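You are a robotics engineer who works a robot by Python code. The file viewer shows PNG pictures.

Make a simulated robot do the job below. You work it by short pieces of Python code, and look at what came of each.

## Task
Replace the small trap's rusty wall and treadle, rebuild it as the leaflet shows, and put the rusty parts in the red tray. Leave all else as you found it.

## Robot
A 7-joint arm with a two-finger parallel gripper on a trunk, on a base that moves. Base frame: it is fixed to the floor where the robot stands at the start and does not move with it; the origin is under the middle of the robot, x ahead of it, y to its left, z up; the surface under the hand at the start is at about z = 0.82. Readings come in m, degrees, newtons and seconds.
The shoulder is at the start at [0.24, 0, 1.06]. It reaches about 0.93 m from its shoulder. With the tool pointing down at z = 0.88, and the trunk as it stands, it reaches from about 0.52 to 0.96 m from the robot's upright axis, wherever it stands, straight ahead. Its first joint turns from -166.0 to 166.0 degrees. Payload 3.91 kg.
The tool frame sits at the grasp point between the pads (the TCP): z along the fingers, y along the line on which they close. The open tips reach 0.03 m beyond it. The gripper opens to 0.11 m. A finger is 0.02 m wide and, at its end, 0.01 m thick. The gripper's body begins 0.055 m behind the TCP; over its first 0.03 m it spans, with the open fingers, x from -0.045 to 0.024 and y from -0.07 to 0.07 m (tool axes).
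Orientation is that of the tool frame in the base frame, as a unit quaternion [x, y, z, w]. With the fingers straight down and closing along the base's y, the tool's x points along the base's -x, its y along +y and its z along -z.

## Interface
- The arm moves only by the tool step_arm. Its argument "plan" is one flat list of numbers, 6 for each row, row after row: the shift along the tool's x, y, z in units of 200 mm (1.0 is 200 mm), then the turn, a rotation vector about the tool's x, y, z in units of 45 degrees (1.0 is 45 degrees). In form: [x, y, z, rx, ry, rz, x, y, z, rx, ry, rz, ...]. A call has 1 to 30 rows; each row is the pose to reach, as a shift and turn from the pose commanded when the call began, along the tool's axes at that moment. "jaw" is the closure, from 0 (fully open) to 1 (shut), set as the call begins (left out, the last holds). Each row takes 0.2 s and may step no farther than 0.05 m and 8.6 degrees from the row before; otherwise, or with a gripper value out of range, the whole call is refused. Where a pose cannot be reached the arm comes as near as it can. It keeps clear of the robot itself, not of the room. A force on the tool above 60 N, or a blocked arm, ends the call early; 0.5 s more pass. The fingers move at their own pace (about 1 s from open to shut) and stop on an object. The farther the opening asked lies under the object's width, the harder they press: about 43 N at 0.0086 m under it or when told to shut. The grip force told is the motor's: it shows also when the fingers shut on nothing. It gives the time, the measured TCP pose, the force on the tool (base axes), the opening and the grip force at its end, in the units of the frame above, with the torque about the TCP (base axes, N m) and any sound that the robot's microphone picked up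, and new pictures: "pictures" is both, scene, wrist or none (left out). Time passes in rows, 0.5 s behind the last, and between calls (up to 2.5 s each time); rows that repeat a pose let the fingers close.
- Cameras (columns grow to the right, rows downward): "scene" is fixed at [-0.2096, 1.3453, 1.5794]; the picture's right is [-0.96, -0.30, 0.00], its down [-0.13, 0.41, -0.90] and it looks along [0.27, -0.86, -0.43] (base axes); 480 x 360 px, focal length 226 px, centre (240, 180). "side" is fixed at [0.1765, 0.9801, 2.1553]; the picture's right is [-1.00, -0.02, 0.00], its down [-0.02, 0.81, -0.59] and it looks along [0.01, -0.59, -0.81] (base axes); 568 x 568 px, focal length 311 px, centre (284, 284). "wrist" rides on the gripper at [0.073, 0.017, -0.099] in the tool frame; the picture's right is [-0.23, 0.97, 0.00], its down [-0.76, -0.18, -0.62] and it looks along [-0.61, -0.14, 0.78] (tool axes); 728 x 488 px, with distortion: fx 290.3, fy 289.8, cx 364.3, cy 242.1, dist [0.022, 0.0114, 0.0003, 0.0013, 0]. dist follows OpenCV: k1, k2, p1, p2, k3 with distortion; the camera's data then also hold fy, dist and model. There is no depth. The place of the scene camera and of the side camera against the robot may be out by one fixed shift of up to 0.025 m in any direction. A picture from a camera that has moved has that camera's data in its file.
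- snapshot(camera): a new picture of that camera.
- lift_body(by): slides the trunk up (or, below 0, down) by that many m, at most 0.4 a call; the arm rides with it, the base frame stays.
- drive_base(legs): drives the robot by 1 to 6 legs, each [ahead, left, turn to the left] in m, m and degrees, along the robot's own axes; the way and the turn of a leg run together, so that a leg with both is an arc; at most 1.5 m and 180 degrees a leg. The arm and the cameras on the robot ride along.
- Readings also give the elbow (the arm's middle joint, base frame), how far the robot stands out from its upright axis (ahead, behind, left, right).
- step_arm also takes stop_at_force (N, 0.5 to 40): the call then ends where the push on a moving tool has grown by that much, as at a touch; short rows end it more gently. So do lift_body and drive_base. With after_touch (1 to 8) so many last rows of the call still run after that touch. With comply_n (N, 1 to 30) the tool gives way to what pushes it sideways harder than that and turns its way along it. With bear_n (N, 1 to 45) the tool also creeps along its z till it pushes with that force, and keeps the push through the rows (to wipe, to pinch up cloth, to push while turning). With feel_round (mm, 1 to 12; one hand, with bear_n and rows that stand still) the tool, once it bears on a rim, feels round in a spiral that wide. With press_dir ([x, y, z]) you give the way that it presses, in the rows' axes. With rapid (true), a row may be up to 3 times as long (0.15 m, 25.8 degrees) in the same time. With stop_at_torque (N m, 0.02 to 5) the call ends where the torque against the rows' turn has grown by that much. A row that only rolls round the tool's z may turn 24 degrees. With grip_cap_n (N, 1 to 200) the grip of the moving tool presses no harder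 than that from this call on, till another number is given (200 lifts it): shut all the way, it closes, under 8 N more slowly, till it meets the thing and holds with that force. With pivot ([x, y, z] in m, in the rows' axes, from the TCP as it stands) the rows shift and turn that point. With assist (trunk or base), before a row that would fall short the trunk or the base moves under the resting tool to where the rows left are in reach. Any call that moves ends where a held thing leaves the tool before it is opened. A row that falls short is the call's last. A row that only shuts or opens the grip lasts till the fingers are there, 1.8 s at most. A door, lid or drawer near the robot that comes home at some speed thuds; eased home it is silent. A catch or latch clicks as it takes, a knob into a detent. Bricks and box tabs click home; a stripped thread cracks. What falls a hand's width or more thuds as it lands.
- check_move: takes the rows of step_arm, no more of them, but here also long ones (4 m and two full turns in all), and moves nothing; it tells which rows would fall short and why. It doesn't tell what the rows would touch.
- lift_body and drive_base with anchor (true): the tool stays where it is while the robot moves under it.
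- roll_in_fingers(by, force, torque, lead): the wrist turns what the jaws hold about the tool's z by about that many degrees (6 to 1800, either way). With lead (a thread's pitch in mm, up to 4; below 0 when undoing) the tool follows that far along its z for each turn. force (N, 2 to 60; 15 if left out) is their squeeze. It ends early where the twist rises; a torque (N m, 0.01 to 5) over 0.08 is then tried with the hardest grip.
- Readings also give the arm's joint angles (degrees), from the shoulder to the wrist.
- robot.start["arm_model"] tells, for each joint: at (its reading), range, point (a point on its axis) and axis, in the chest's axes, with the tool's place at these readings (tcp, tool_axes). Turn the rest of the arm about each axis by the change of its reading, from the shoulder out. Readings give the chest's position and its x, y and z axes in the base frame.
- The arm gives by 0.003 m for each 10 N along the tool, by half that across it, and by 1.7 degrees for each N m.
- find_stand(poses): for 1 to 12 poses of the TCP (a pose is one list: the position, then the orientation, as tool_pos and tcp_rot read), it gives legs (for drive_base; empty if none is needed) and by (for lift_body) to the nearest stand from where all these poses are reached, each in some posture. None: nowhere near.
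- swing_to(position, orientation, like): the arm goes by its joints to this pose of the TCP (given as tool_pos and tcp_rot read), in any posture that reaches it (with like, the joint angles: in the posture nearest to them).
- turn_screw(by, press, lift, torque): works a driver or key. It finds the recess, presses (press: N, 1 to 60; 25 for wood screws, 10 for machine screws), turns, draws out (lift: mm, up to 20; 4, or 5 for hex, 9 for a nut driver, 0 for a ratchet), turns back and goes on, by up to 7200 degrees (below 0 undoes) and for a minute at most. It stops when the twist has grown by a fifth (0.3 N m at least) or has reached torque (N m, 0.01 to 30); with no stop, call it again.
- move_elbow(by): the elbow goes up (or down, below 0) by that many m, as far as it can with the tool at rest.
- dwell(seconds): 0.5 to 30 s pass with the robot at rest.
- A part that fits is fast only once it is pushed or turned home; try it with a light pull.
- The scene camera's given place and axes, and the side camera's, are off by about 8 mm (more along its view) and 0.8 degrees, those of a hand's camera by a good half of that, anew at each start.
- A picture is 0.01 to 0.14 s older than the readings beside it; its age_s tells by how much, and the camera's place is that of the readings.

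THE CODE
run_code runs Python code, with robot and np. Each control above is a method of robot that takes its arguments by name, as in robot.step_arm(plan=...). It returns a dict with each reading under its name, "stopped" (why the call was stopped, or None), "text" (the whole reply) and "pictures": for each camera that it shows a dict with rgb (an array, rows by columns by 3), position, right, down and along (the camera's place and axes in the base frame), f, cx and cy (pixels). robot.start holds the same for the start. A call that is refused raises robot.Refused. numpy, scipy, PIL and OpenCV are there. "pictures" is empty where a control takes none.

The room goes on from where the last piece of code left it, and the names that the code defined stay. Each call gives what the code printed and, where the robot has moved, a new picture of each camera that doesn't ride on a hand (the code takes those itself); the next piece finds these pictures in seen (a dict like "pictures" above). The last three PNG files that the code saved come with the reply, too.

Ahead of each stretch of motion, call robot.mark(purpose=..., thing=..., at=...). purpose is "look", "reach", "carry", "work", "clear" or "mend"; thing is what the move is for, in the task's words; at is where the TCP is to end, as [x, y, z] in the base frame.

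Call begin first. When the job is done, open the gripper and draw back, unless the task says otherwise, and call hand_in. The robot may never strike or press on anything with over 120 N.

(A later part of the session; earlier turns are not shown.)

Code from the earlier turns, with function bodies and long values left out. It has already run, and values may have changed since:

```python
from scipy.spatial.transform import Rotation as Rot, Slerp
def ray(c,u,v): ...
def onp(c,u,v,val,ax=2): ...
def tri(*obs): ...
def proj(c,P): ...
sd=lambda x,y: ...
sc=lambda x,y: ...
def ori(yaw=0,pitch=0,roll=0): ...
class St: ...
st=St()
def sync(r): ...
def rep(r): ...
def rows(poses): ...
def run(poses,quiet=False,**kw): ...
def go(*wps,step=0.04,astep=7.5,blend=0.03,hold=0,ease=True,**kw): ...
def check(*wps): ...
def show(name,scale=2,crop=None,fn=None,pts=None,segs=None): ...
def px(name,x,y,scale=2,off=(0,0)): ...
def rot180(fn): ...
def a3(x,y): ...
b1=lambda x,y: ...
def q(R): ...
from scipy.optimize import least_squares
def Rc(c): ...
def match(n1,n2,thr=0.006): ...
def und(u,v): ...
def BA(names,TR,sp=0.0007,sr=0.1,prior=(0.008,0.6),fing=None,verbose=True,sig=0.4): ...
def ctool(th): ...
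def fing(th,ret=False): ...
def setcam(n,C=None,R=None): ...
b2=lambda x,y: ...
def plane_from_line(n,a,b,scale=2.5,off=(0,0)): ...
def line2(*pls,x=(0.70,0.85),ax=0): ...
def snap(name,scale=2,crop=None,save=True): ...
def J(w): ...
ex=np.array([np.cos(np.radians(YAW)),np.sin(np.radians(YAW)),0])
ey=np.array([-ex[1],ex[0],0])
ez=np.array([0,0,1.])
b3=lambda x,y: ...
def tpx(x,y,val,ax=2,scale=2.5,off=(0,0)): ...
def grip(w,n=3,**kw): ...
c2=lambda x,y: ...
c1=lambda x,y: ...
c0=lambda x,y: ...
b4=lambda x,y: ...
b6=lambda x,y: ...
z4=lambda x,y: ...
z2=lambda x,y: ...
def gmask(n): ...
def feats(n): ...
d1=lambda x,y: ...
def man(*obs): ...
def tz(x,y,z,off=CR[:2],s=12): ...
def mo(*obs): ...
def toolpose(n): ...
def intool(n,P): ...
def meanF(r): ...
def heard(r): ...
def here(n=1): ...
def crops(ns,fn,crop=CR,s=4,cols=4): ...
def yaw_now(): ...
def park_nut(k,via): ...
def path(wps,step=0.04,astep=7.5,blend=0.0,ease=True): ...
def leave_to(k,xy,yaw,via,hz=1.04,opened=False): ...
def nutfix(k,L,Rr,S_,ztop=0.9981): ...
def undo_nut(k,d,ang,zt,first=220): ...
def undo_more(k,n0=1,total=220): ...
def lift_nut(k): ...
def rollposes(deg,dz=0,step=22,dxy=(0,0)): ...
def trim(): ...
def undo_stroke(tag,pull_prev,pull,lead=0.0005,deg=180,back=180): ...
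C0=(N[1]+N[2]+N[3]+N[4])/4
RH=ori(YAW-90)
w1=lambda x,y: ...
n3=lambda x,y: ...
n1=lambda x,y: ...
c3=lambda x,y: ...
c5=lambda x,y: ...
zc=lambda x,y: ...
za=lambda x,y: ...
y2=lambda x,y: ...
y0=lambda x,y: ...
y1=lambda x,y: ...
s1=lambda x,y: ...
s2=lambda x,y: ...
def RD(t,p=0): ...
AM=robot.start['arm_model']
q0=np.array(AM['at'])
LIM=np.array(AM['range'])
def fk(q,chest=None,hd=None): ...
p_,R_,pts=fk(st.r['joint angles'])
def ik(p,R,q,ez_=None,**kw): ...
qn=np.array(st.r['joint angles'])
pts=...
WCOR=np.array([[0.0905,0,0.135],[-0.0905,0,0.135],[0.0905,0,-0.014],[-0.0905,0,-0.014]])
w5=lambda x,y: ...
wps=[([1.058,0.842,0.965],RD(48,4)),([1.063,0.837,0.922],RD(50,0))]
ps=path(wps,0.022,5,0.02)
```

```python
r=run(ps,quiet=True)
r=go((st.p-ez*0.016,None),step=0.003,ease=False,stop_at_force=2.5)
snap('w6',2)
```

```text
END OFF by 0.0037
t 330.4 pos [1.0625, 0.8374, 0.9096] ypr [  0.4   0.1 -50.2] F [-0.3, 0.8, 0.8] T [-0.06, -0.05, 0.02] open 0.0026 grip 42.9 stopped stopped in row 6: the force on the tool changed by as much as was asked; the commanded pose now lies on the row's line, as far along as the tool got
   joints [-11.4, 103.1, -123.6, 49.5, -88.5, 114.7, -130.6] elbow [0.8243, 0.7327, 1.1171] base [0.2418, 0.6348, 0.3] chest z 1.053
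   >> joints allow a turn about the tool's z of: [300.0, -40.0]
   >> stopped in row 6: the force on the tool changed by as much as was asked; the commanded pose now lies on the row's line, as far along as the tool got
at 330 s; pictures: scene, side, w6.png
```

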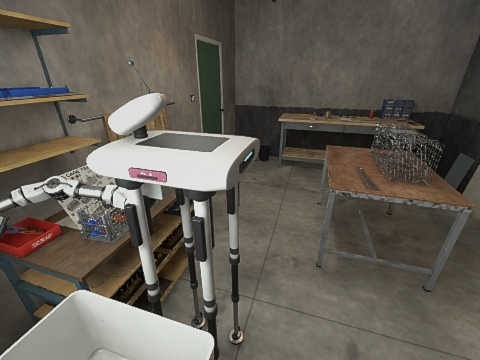

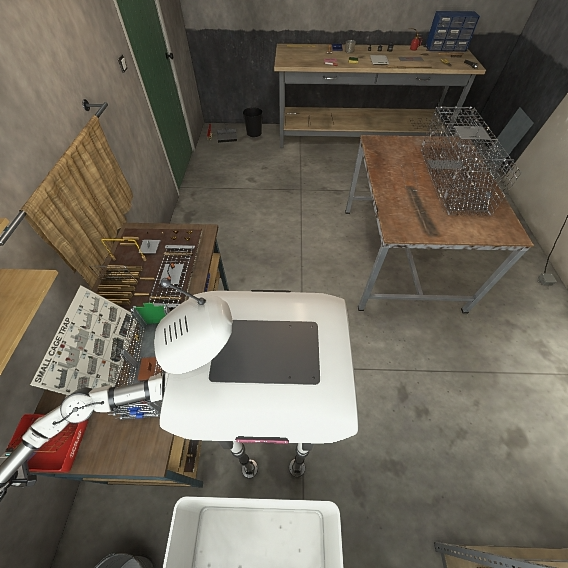

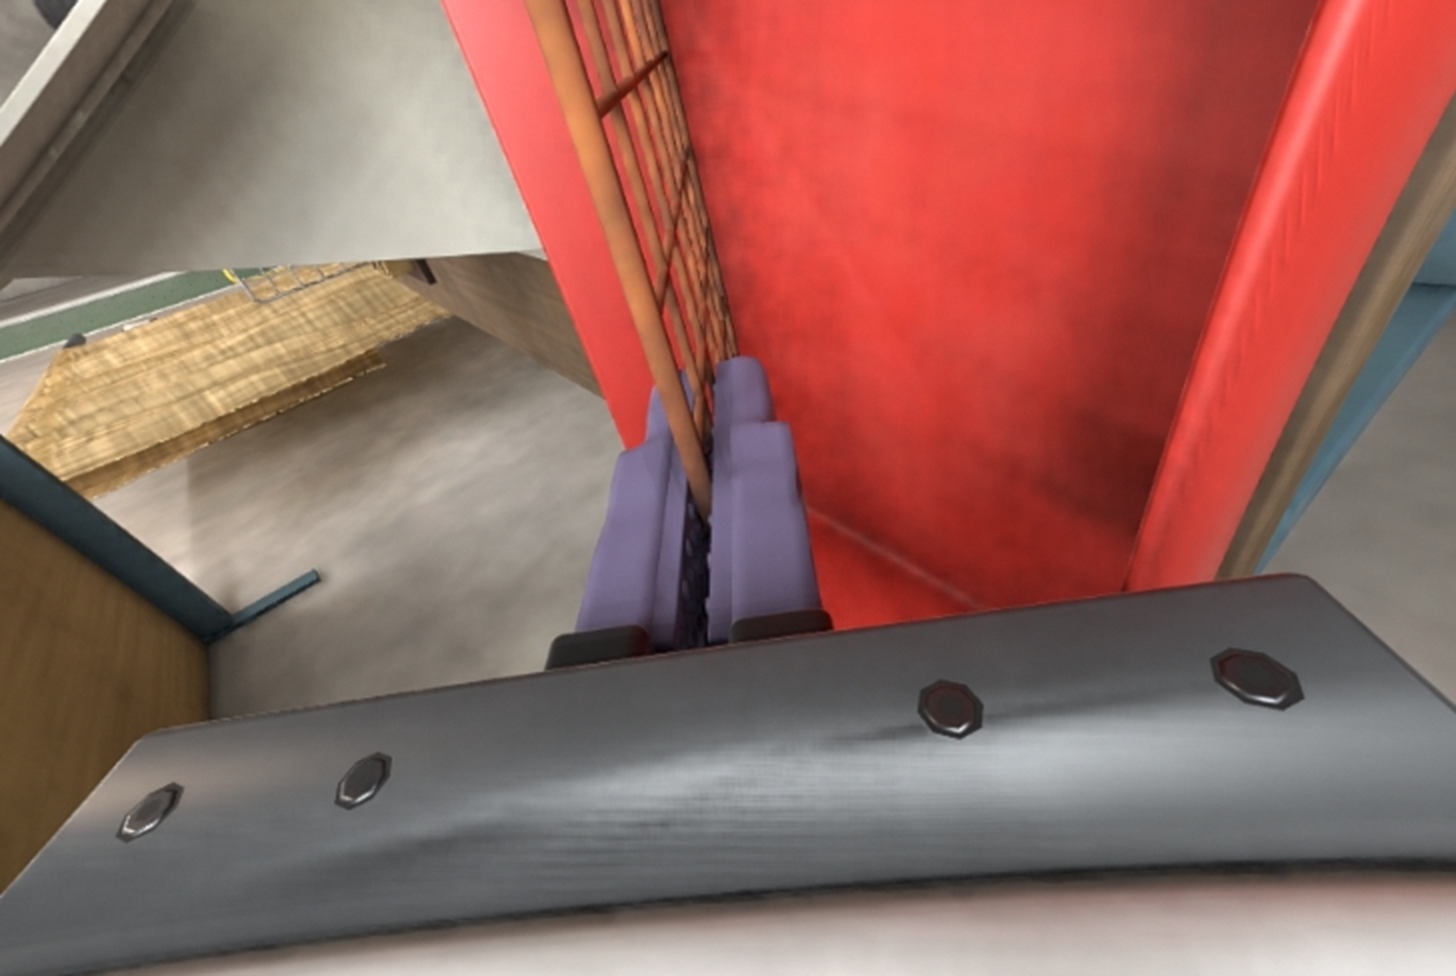

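```python
robot.mark(purpose='clear',thing='rusty wall',at=[1.06,0.885,0.94])
grip(0.066,n=1,quiet=True)
snap('w7',save=False)
r=go((st.p+st.R.apply([0,0.005,-0.056]),None),step=0.01)
snap('w8',2); show('w7',1.5)
```

```text
t 333.0 pos [1.0632, 0.8836, 0.9412] ypr [  0.1  -0.  -50.2] F [-0.1, 0.0, 0.7] T [-0.03, 0.05, -0.03] open 0.0658 grip 0.1 stopped None
   joints [-22.6, 103.2, -133.1, 33.7, -81.8, 116.0, -138.2] elbow [0.8019, 0.7915, 1.1124] base [0.2418, 0.6348, 0.3] chest z 1.0554
   >> joints allow a turn about the tool's z of: [310.0, -30.0]
at 333 s; pictures: scene, side, w8.png, w7.png
```

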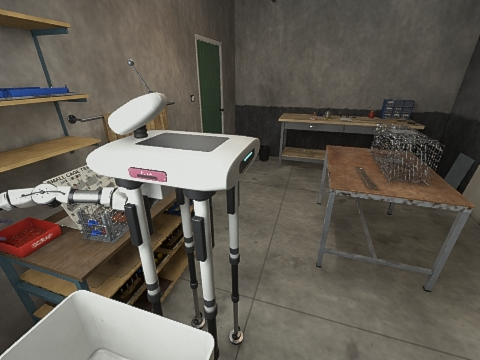

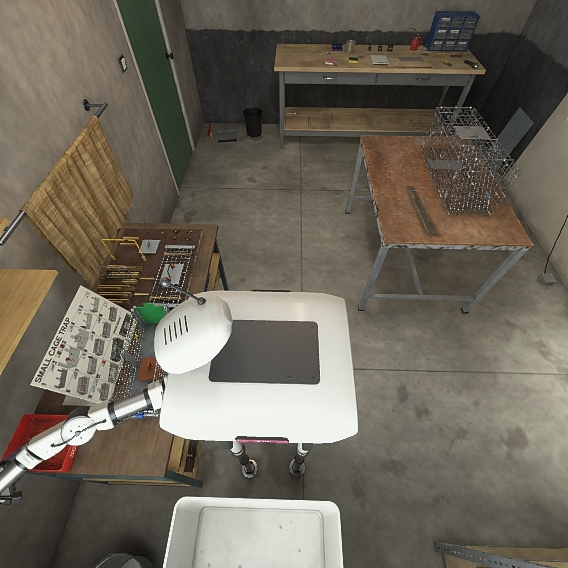

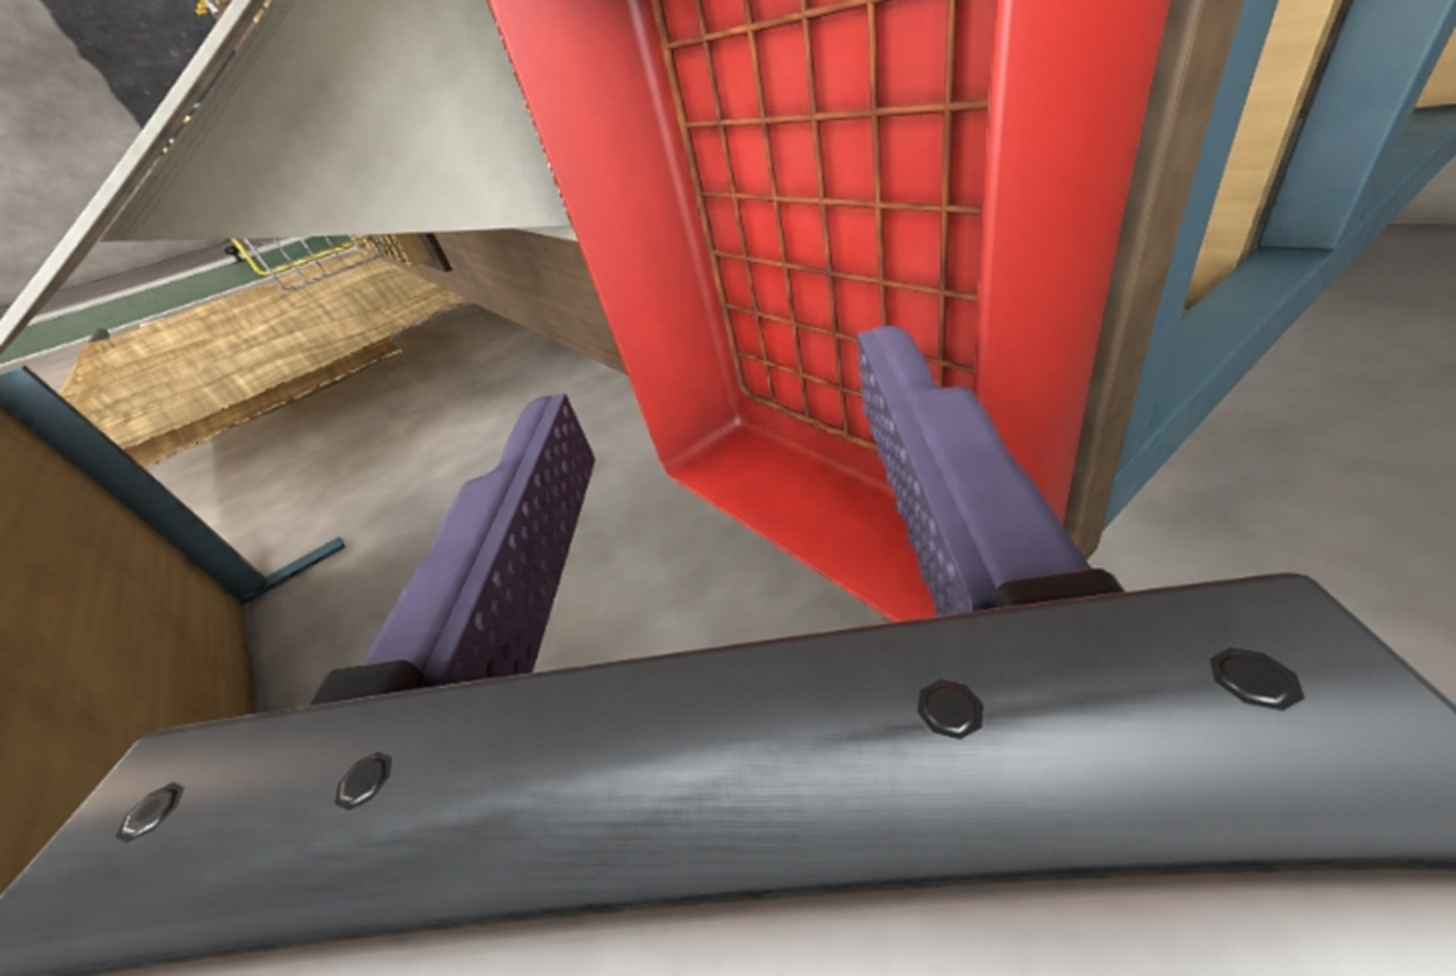

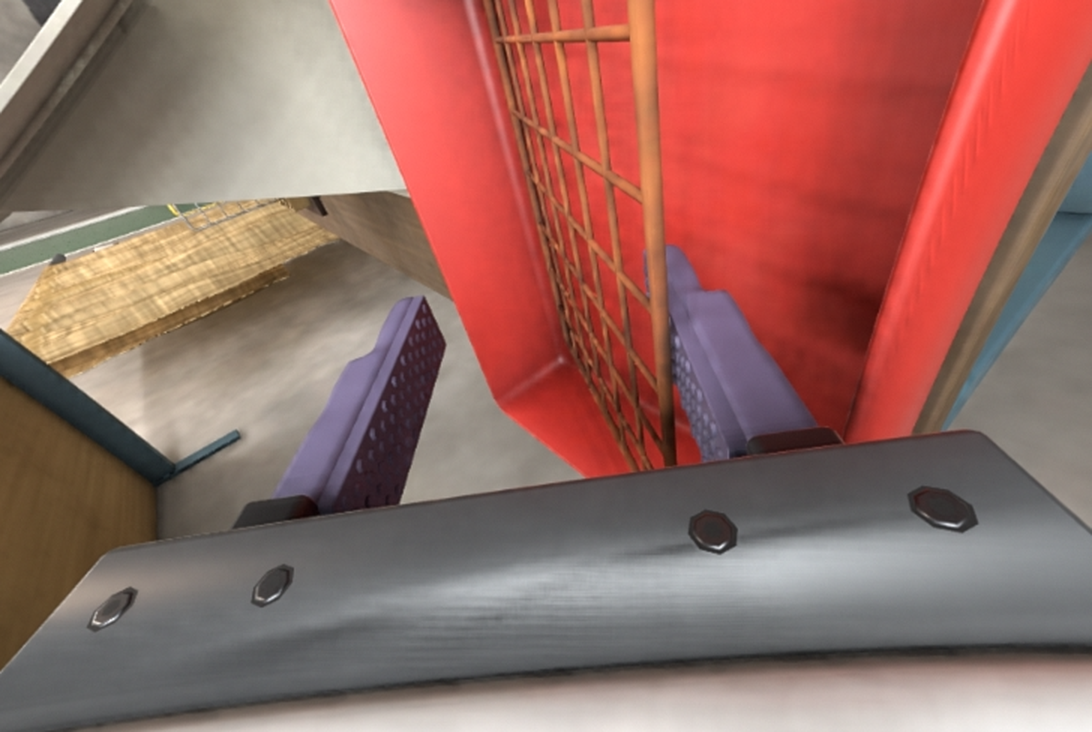

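```python
zn=lambda x,y:px('n3h',x,y,8,(470,60)); zd=lambda x,y:px('d1',x,y,8,(130,140))
ta=tri(zn(597,765),zd(340,638)); tb=tri(zn(908,700),zd(548,620)); print(ta,tb)
print('plate',tri(zn(160,1057),zd(525,797)),tri(zn(957,912),zd(1003,708)))
TB=(ta[0]+tb[0])/2; rel=TB-C0; print(TB,rel@ex,rel@ey)
TB0=C0+ey*(rel@ey)
robot.mark(purpose='reach',thing='rusty treadle',at=[float(TB0[0]),float(TB0[1]),0.89])
wps=[([0.99,0.86,0.985],RD(32,8)),([0.87,0.78,1.055],ori(-25)),(TB0+[0.0,0.03,1.06],RH),(TB0+ez*1.02,RH)]
ps=path(wps,0.04,7.5,0.05); check(*ps[:30]); print(len(ps))
print(np.array([p-R.apply([0,0,0.205]) for p,R in ps[:8]]))
```

```text
(array([0.7564, 0.5227, 0.8714]), [0.0005, 0.0005]) (array([0.7586, 0.4914, 0.8725]), [0.001, 0.001])
plate (array([0.6964, 0.5465, 0.8269]), [0.0004, 0.0004]) (array([0.7137, 0.4518, 0.8394]), [0.0001, 0.0001])
[0.7575 0.5071 0.8719] 0.0006039835872403555 0.02241740349678716
every row is in reach
19
[[1.0422 1.0285 1.0901]
 [1.0047 1.0014 1.1228]
 [0.967  0.9697 1.1528]
 [0.9509 0.9414 1.1762]
 [0.9373 0.911  1.1971]
 [0.9222 0.8783 1.2163]
 [0.9055 0.8446 1.2334]
 [0.8883 0.8089 1.2472]]
at 333 s; pictures: scene, side
```

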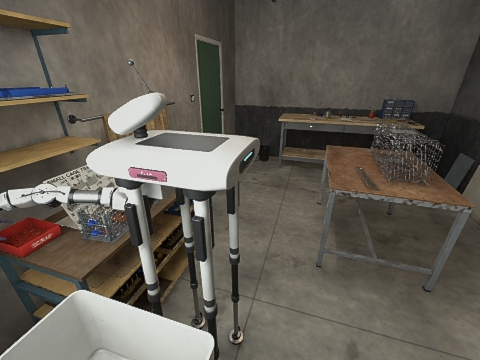

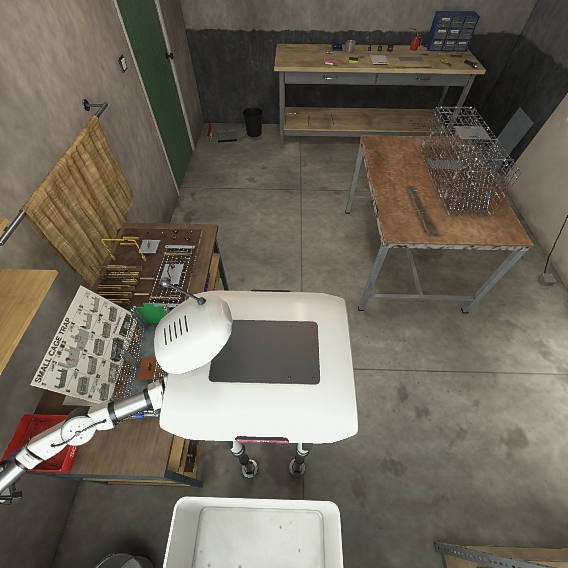

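```python
r=run(ps,jaw=J(0.024))
snap('t1',2.5)
```

```text
t 337.3 pos [0.7573, 0.5084, 1.0186] ypr [-84.2  -0.6   0.1] F [0.4, 0.0, 0.1] T [0.01, 0.01, -0.01] open 0.0241 grip 0.1 stopped None
   joints [96.7, 105.0, -63.8, 133.8, -60.5, 97.1, -53.1] elbow [0.4759, 0.2921, 1.163] base [0.2418, 0.6348, 0.3] chest z 1.0524
   >> joints allow a turn about the tool's z of: [30.0, -120.0]
at 337 s; pictures: scene, side, t1.png
```

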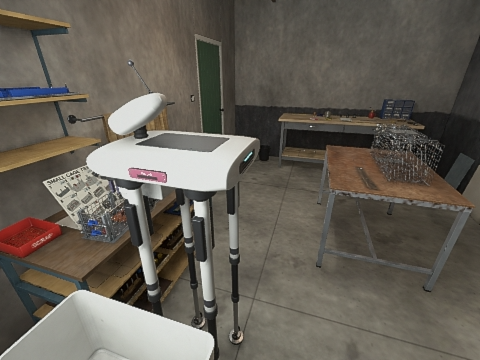

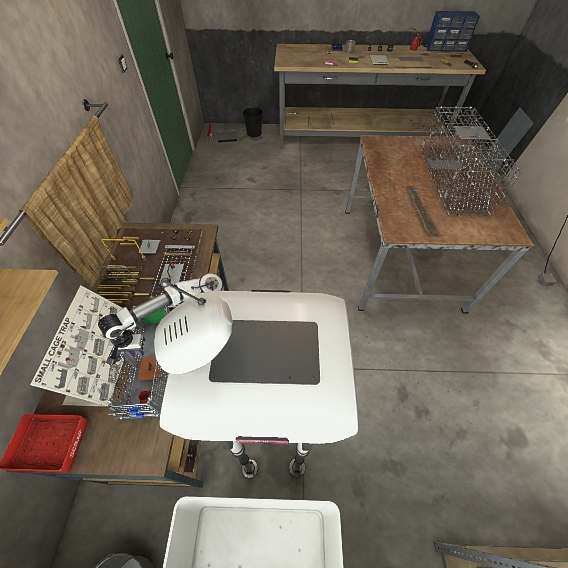

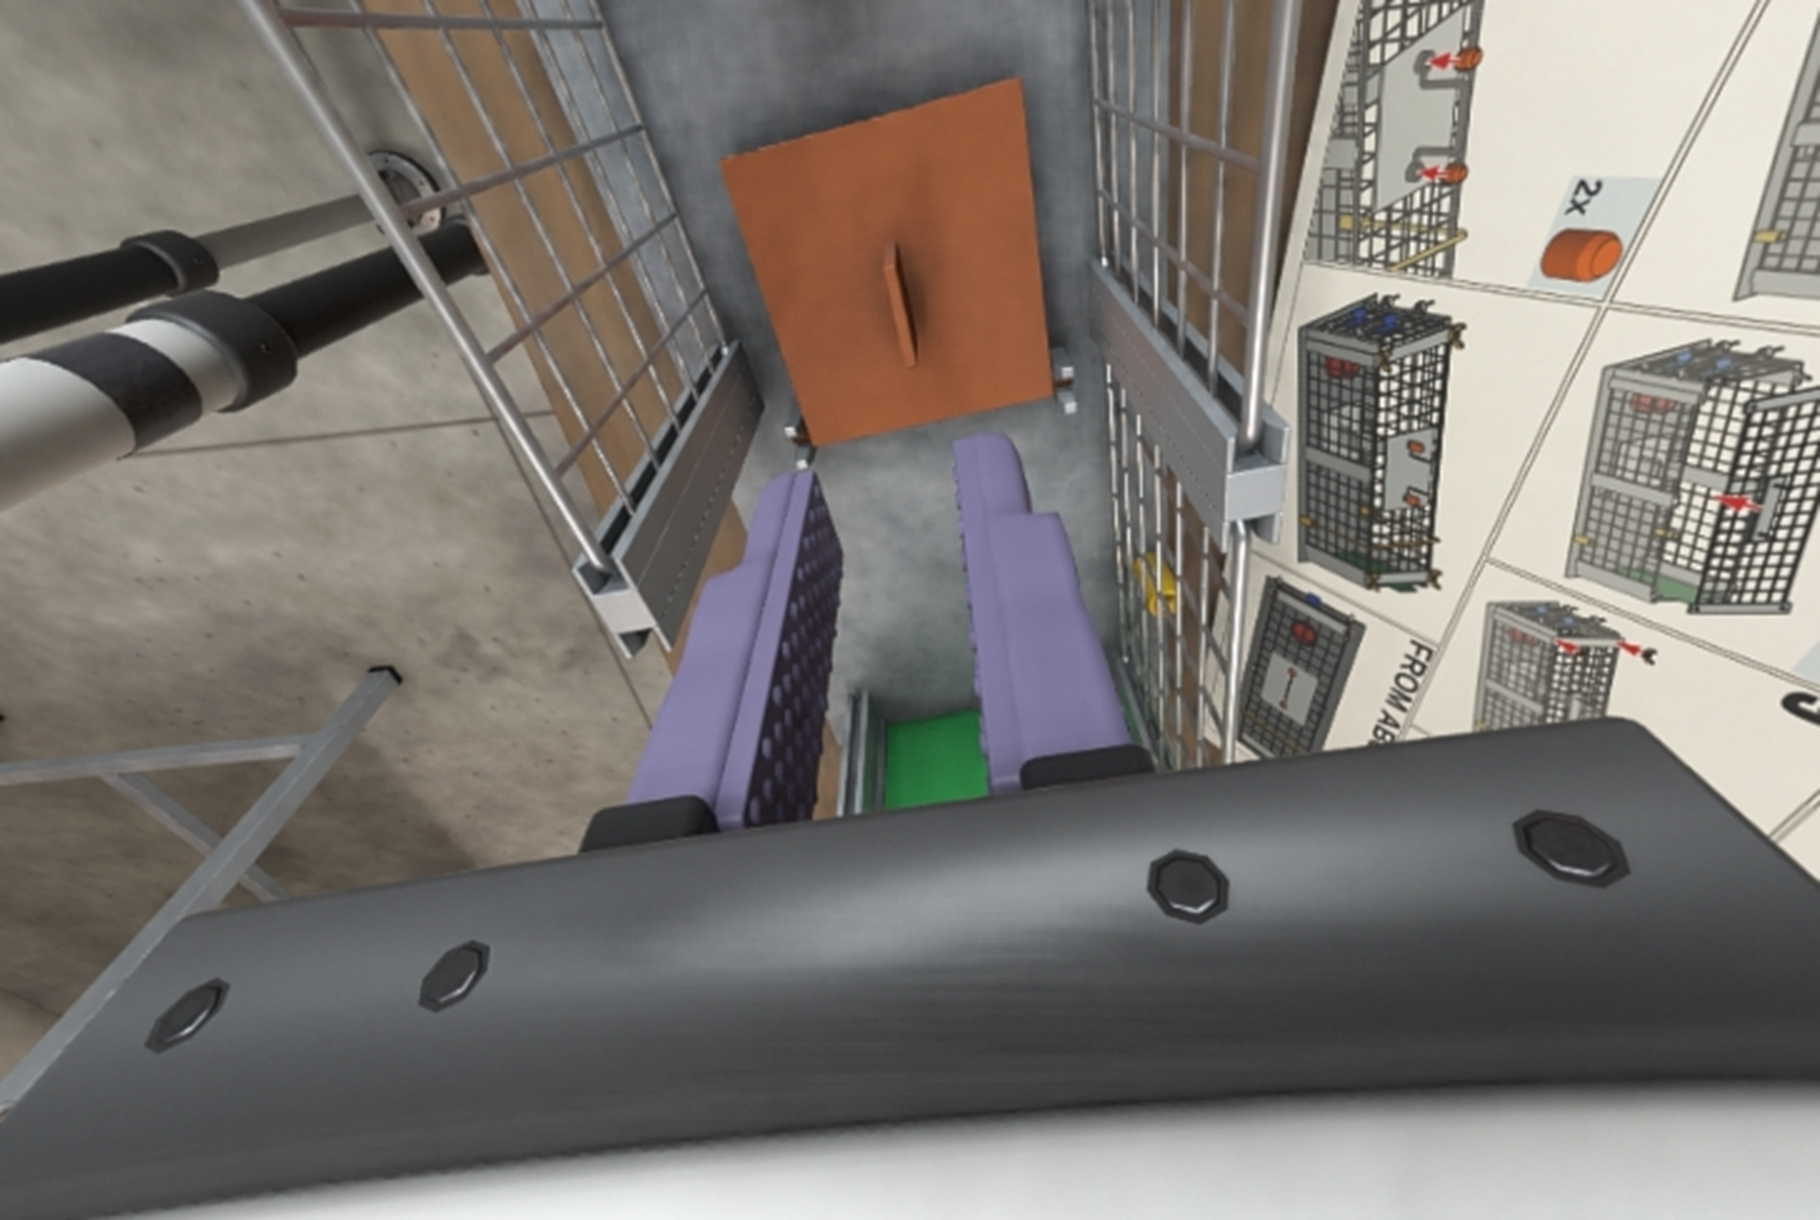

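```python
t1=lambda x,y:px('t1',x,y,2.5); r1=lambda x,y:px('r1',x,y,2.5); r3=lambda x,y:px('r3',x,y)
zt=toolpose('t1')[0][2]; print(toolpose('t1')[0],st.p)
print('tab',tpx(889,270,zt-0.872),tpx(910,365,zt-0.872))
print('post tri',tri(t1(1225,540),r3(940,285)),tri(t1(672,648),r3(535,378)))
for z in (0.974,): print([tpx(*a,zt-z) for a in [(613,560),(672,648),(1228,432),(1224,540),(572,568),(628,657),(1287,425)]])
print('plate',[tpx(*a,zt-0.842) for a in [(721,160),(1021,78),(1053,397),(812,446)]])
print('forks',[tpx(*a,zt-0.848) for a in [(791,431),(803,464),(1067,371),(1069,407)]])
show('t1',12,(400,125,450,180),'f1.png'); show('t1',12,(300,155,350,200),'f2.png')
```

```text
[0.7565 0.51   1.0193] [0.7569 0.507  1.02  ]
tab [ 0.0106 -0.0011  0.1473] [-0.0192 -0.0012  0.1473]
post tri (array([0.8278, 0.4782, 0.9692]), [0.0, 0.0]) (array([0.6946, 0.4646, 0.9733]), [0.0007, 0.0007])
[array([-0.0109, -0.0683,  0.0453]), array([-0.0388, -0.0667,  0.0453]), array([-0.0095,  0.0655,  0.0453]), array([-0.036 ,  0.0659,  0.0453]), array([-0.0109, -0.0784,  0.0453]), array([-0.0391, -0.0786,  0.0453]), array([-0.0106,  0.0766,  0.0453])]
plate [array([ 0.0458, -0.0472,  0.1773]), array([0.0455, 0.0469, 0.1773]), array([-0.0543,  0.0469,  0.1773]), array([-0.0534, -0.049 ,  0.1773])]
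forks [array([-0.0429, -0.0535,  0.1713]), array([-0.0574, -0.0534,  0.1713]), array([-0.0429,  0.0522,  0.1713]), array([-0.0569,  0.0518,  0.1713])]
at 337 s; pictures: f1.png, f2.png
```

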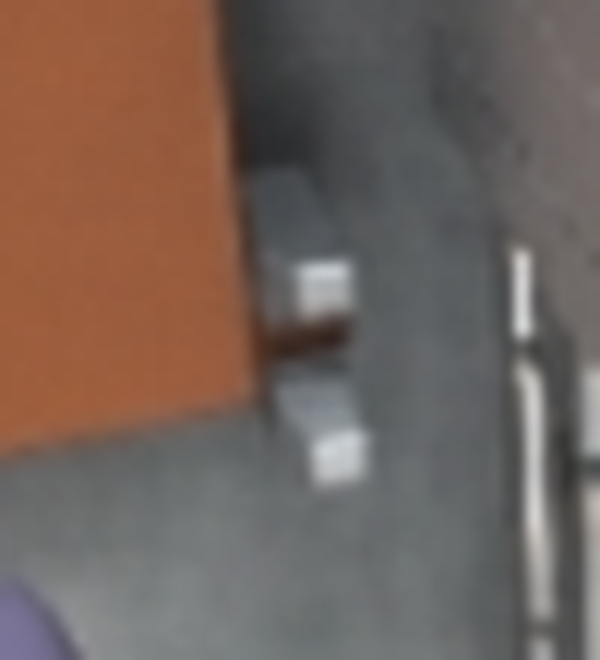

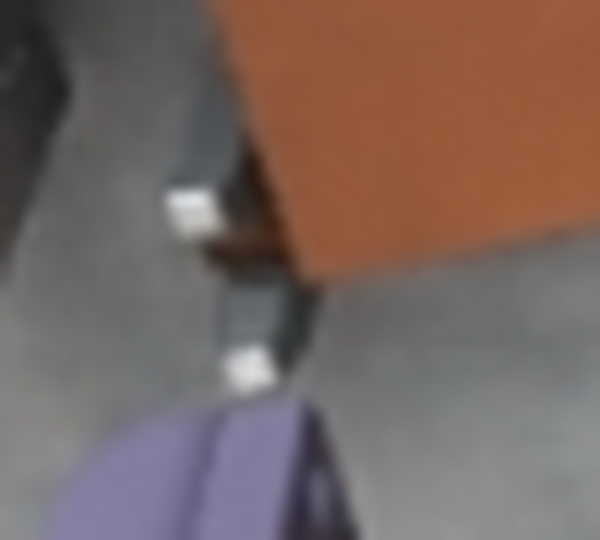

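```python
p=st.p+st.R.apply([-0.0038,-0.0002,0]); 
Rt=Rot.from_euler('y',-0.4,degrees=True)*st.R
p[2]=0.928
r=go((p+ez*0.05,Rt),(p,Rt),step=0.025,blend=0.01,jaw=J(0.02))
snap('t2',save=False)
zt=toolpose('t2')[0][2]
show('t2',2.5,pts=[toolpose('t2')[0]+toolpose('t2')[1].apply([x,0,zt-0.872]) for x in (-0.015,0,0.015)])
```

```text
t 338.9 pos [0.7545, 0.5046, 0.9264] ypr [-84.6   0.1   0.1] F [-0.8, -0.3, -0.5] T [-0.02, 0.03, 0.03] open 0.0201 grip 0.1 stopped None
   joints [97.4, 99.3, -77.7, 140.4, -74.8, 90.5, -51.2] elbow [0.4696, 0.2772, 1.1167] base [0.2418, 0.6348, 0.3] chest z 1.0524
   >> joints allow a turn about the tool's z of: [90.0, -120.0]
at 339 s; pictures: scene, side, t2.png
```

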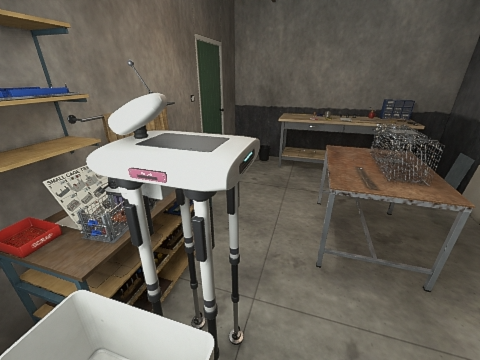

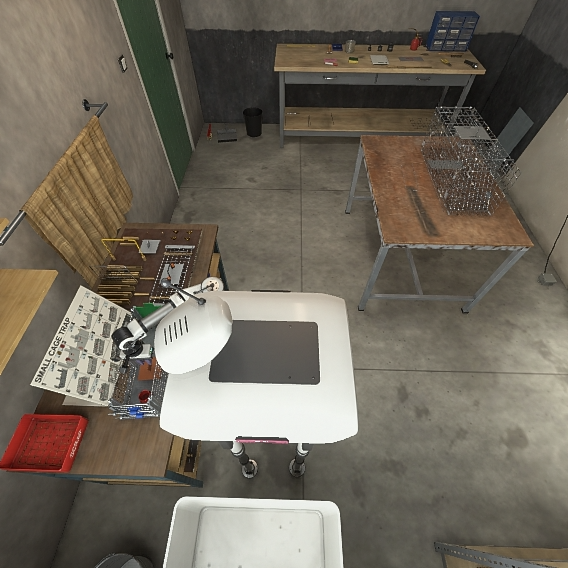

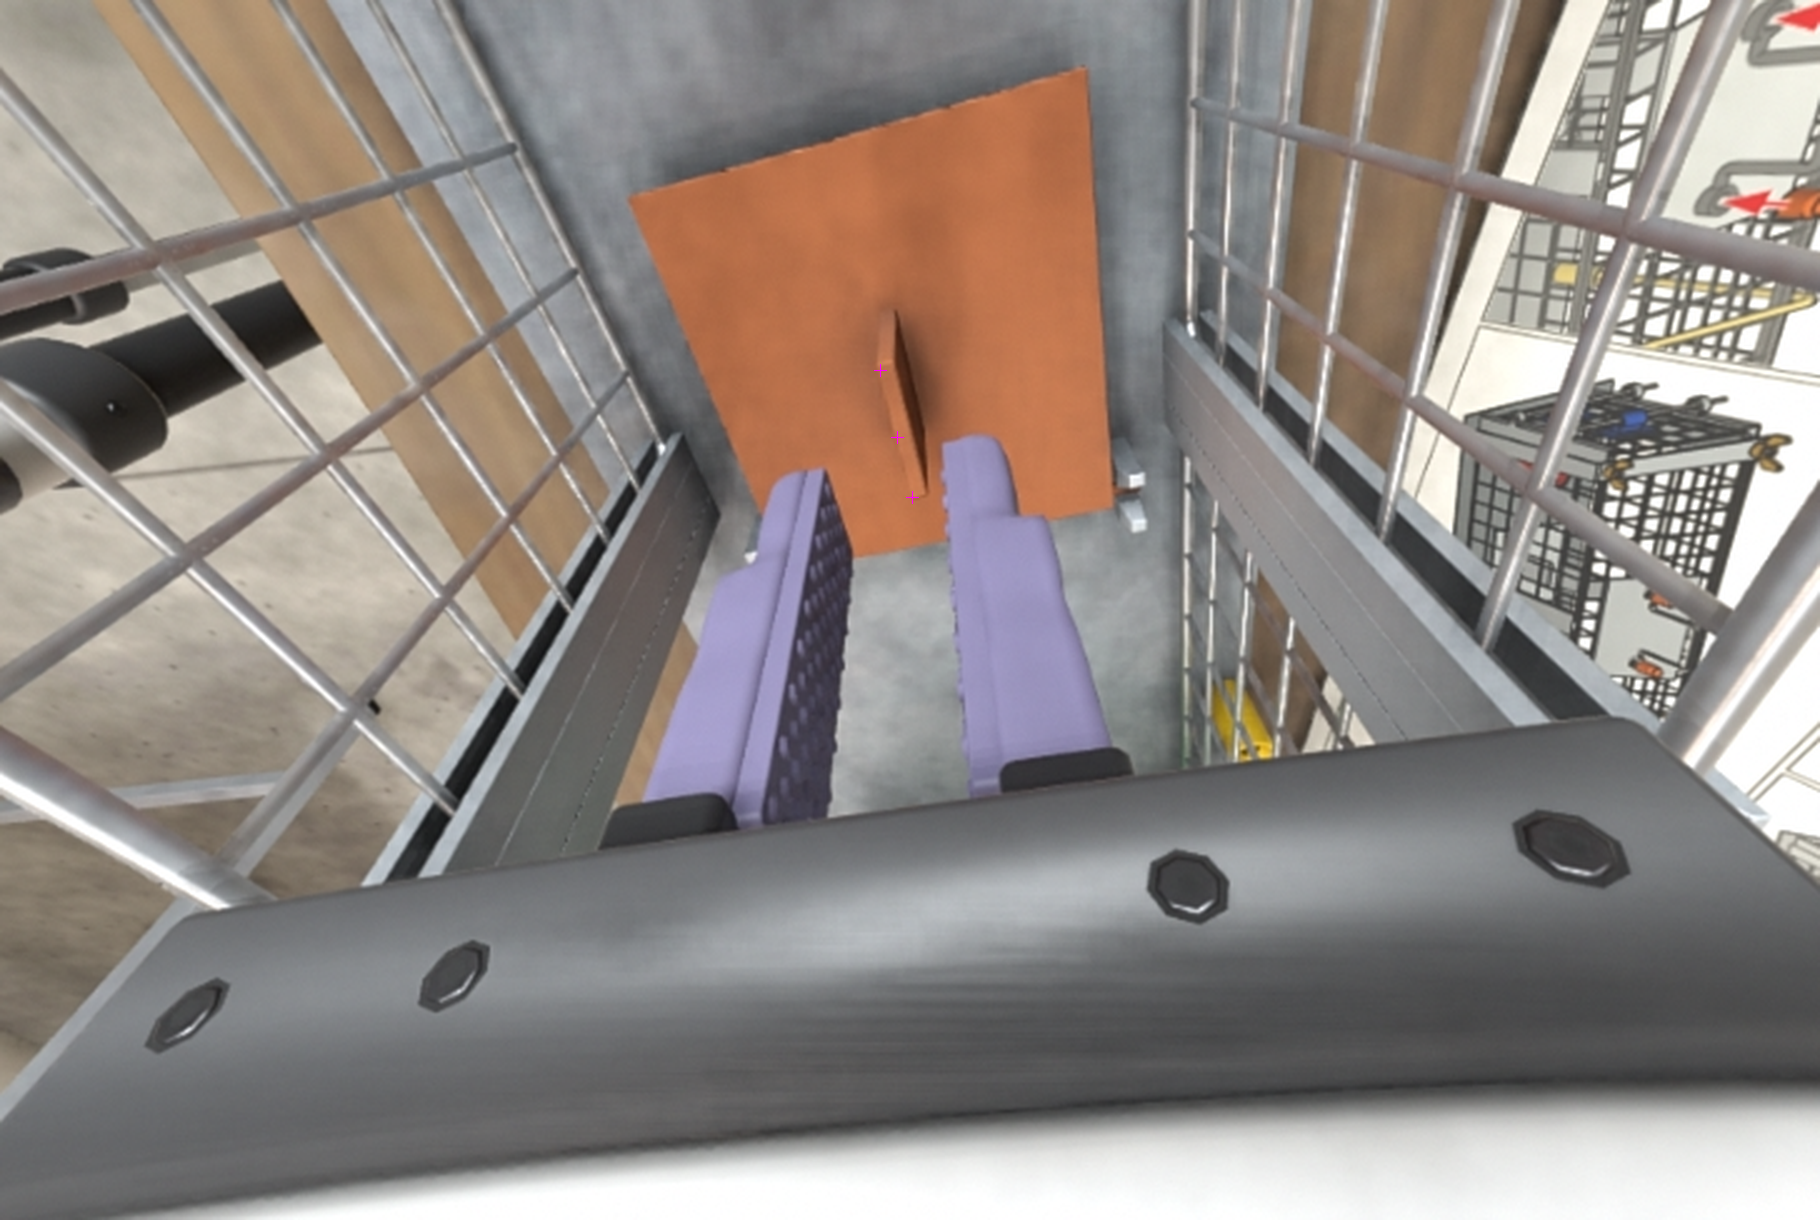

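```python
print(tpx(885,362,zt-0.872),tpx(921,493,zt-0.872))
p=st.p+st.R.apply([0.001,0.0012,0])
r=go((p-ez*0.004,None),([p[0],p[1],0.888],None),step=0.005,ease=False,blend=0,stop_at_force=4)
snap('t3',2.5)
```

```text
[0.0163 0.0014 0.0542] [-0.0144  0.0021  0.0542]
t 341.1 pos [0.7572, 0.5057, 0.8869] ypr [-84.6   0.    0.2] F [-0.7, -0.2, 0.2] T [-0.05, 0.02, 0.0] open 0.0201 grip 0.0 stopped None
   joints [96.5, 97.1, -84.7, 141.4, -81.6, 87.7, -50.2] elbow [0.4787, 0.2744, 1.0997] base [0.2418, 0.6348, 0.3] chest z 1.0523
   >> joints allow a turn about the tool's z of: [180.0, -120.0]
at 341 s; pictures: scene, side, t3.png
```

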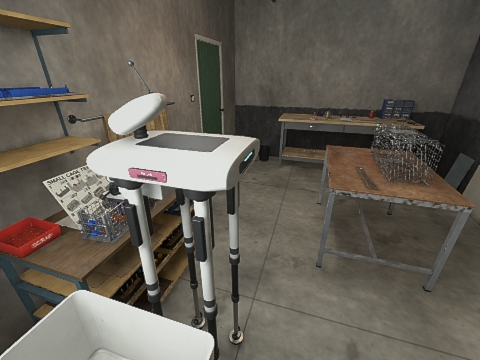

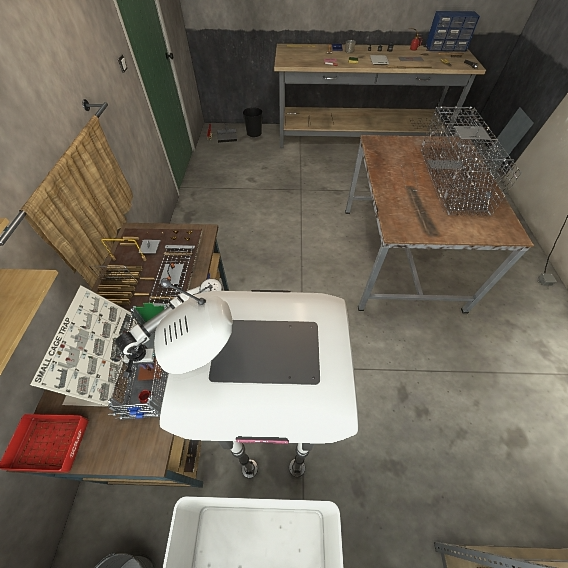

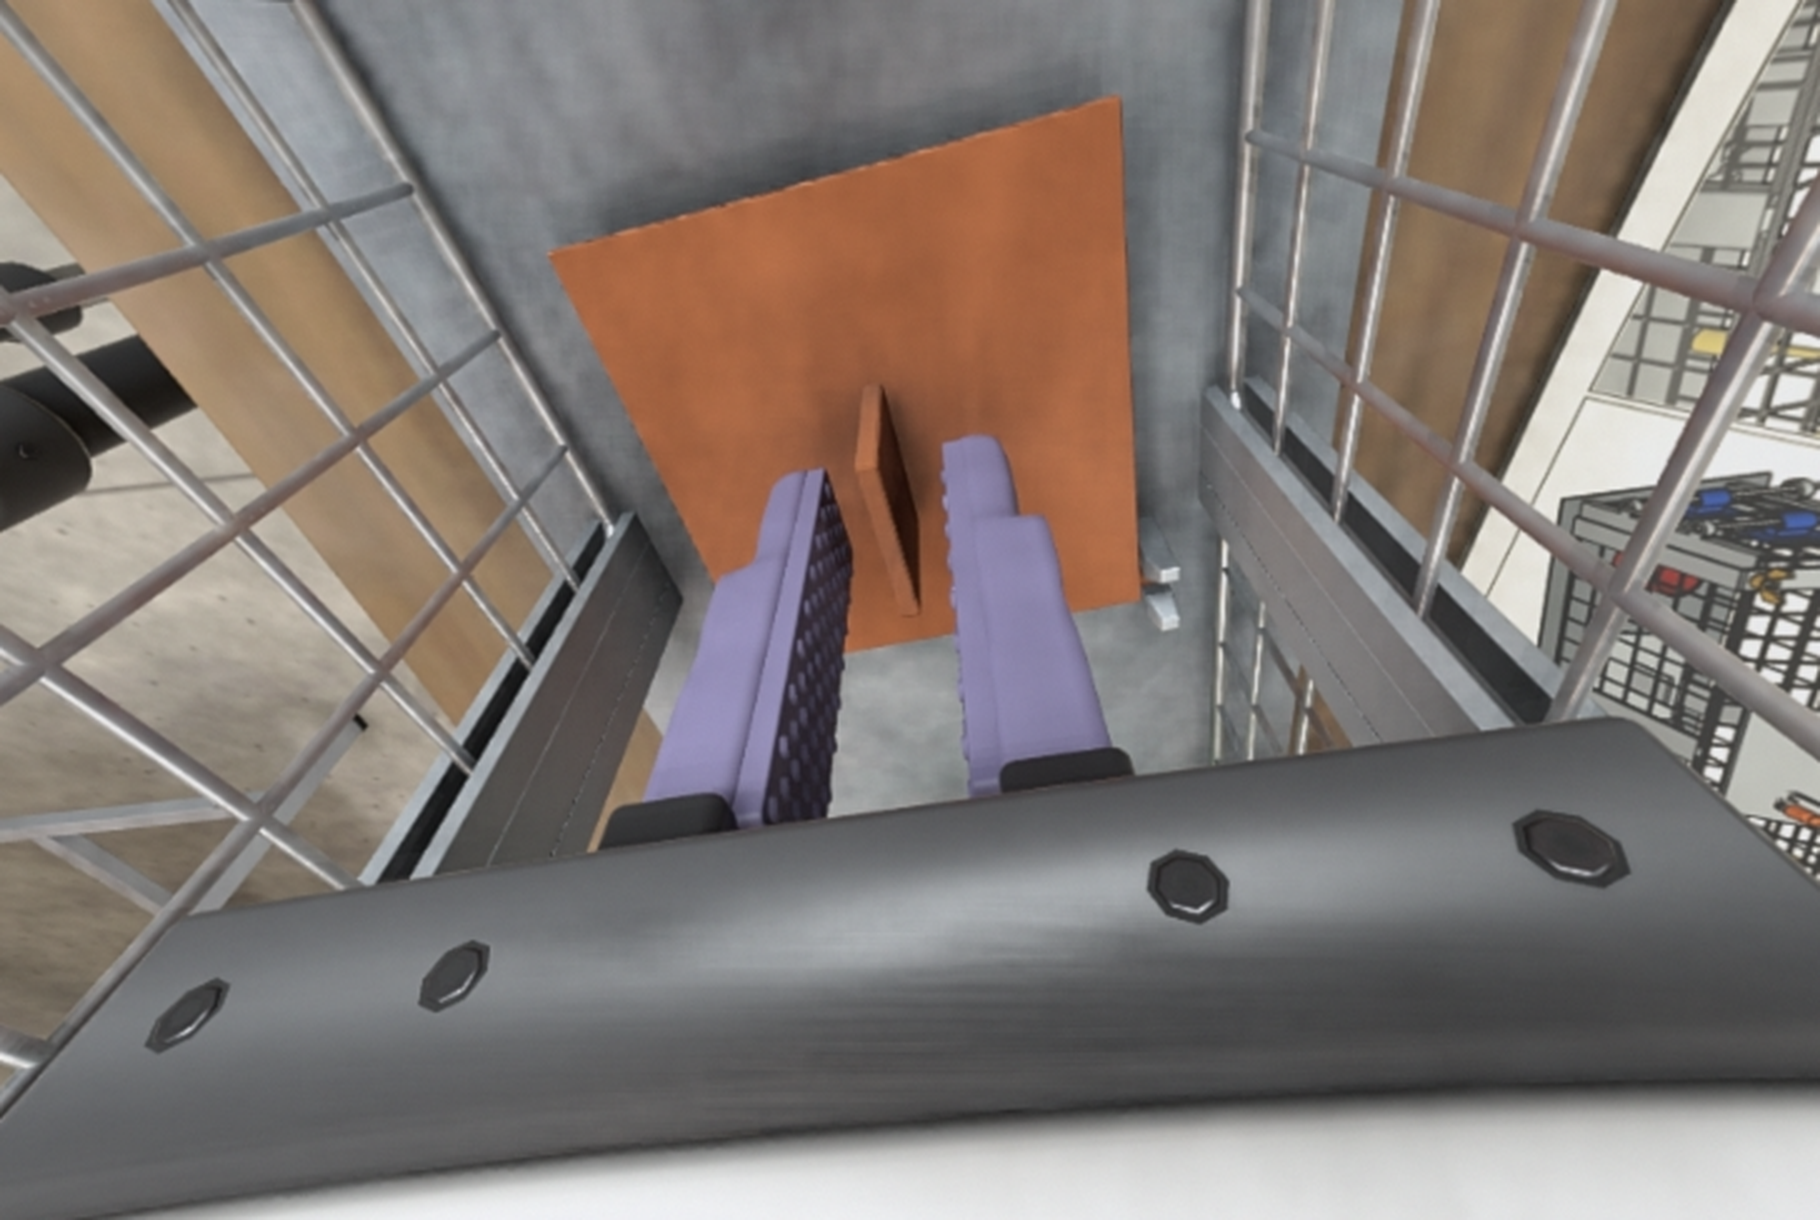

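```python
robot.mark(purpose='work',thing='rusty treadle',at=[0.757,0.505,0.93])
r=grip(0,n=2); snap('t4',save=False); TREAD0=(st.p.copy(),st.R)
r=go((st.p+ez*0.02,None),step=0.003,ease=False,stop_at_force=12)
snap('t5',2.5)
```

```text
t 342.1 pos [0.7569, 0.5057, 0.887] ypr [-84.6   0.1   0.6] F [-0.2, 0.1, -0.2] T [-0.05, 0.04, 0.02] open 0.0033 grip 43.0 stopped None
   joints [96.8, 97.0, -84.6, 141.6, -81.8, 87.5, -50.3] elbow [0.4731, 0.2746, 1.0969] base [0.2418, 0.6348, 0.3] chest z 1.0523
   >> mean force: [0.0, -0.12, 0.09]
   >> joints allow a turn about the tool's z of: [180.0, -120.0]
t 343.9 pos [0.7577, 0.5052, 0.9062] ypr [-84.6  -0.1   0.6] F [-0.4, 0.2, -1.0] T [-0.01, 0.01, 0.01] open 0.0033 grip 43.7 stopped None
   joints [97.1, 98.1, -81.2, 141.0, -78.4, 88.7, -50.9] elbow [0.4747, 0.2782, 1.1097] base [0.2418, 0.6348, 0.3] chest z 1.0523
   >> joints allow a turn about the tool's z of: [130.0, -120.0]
at 344 s; pictures: scene, side, t5.png
```

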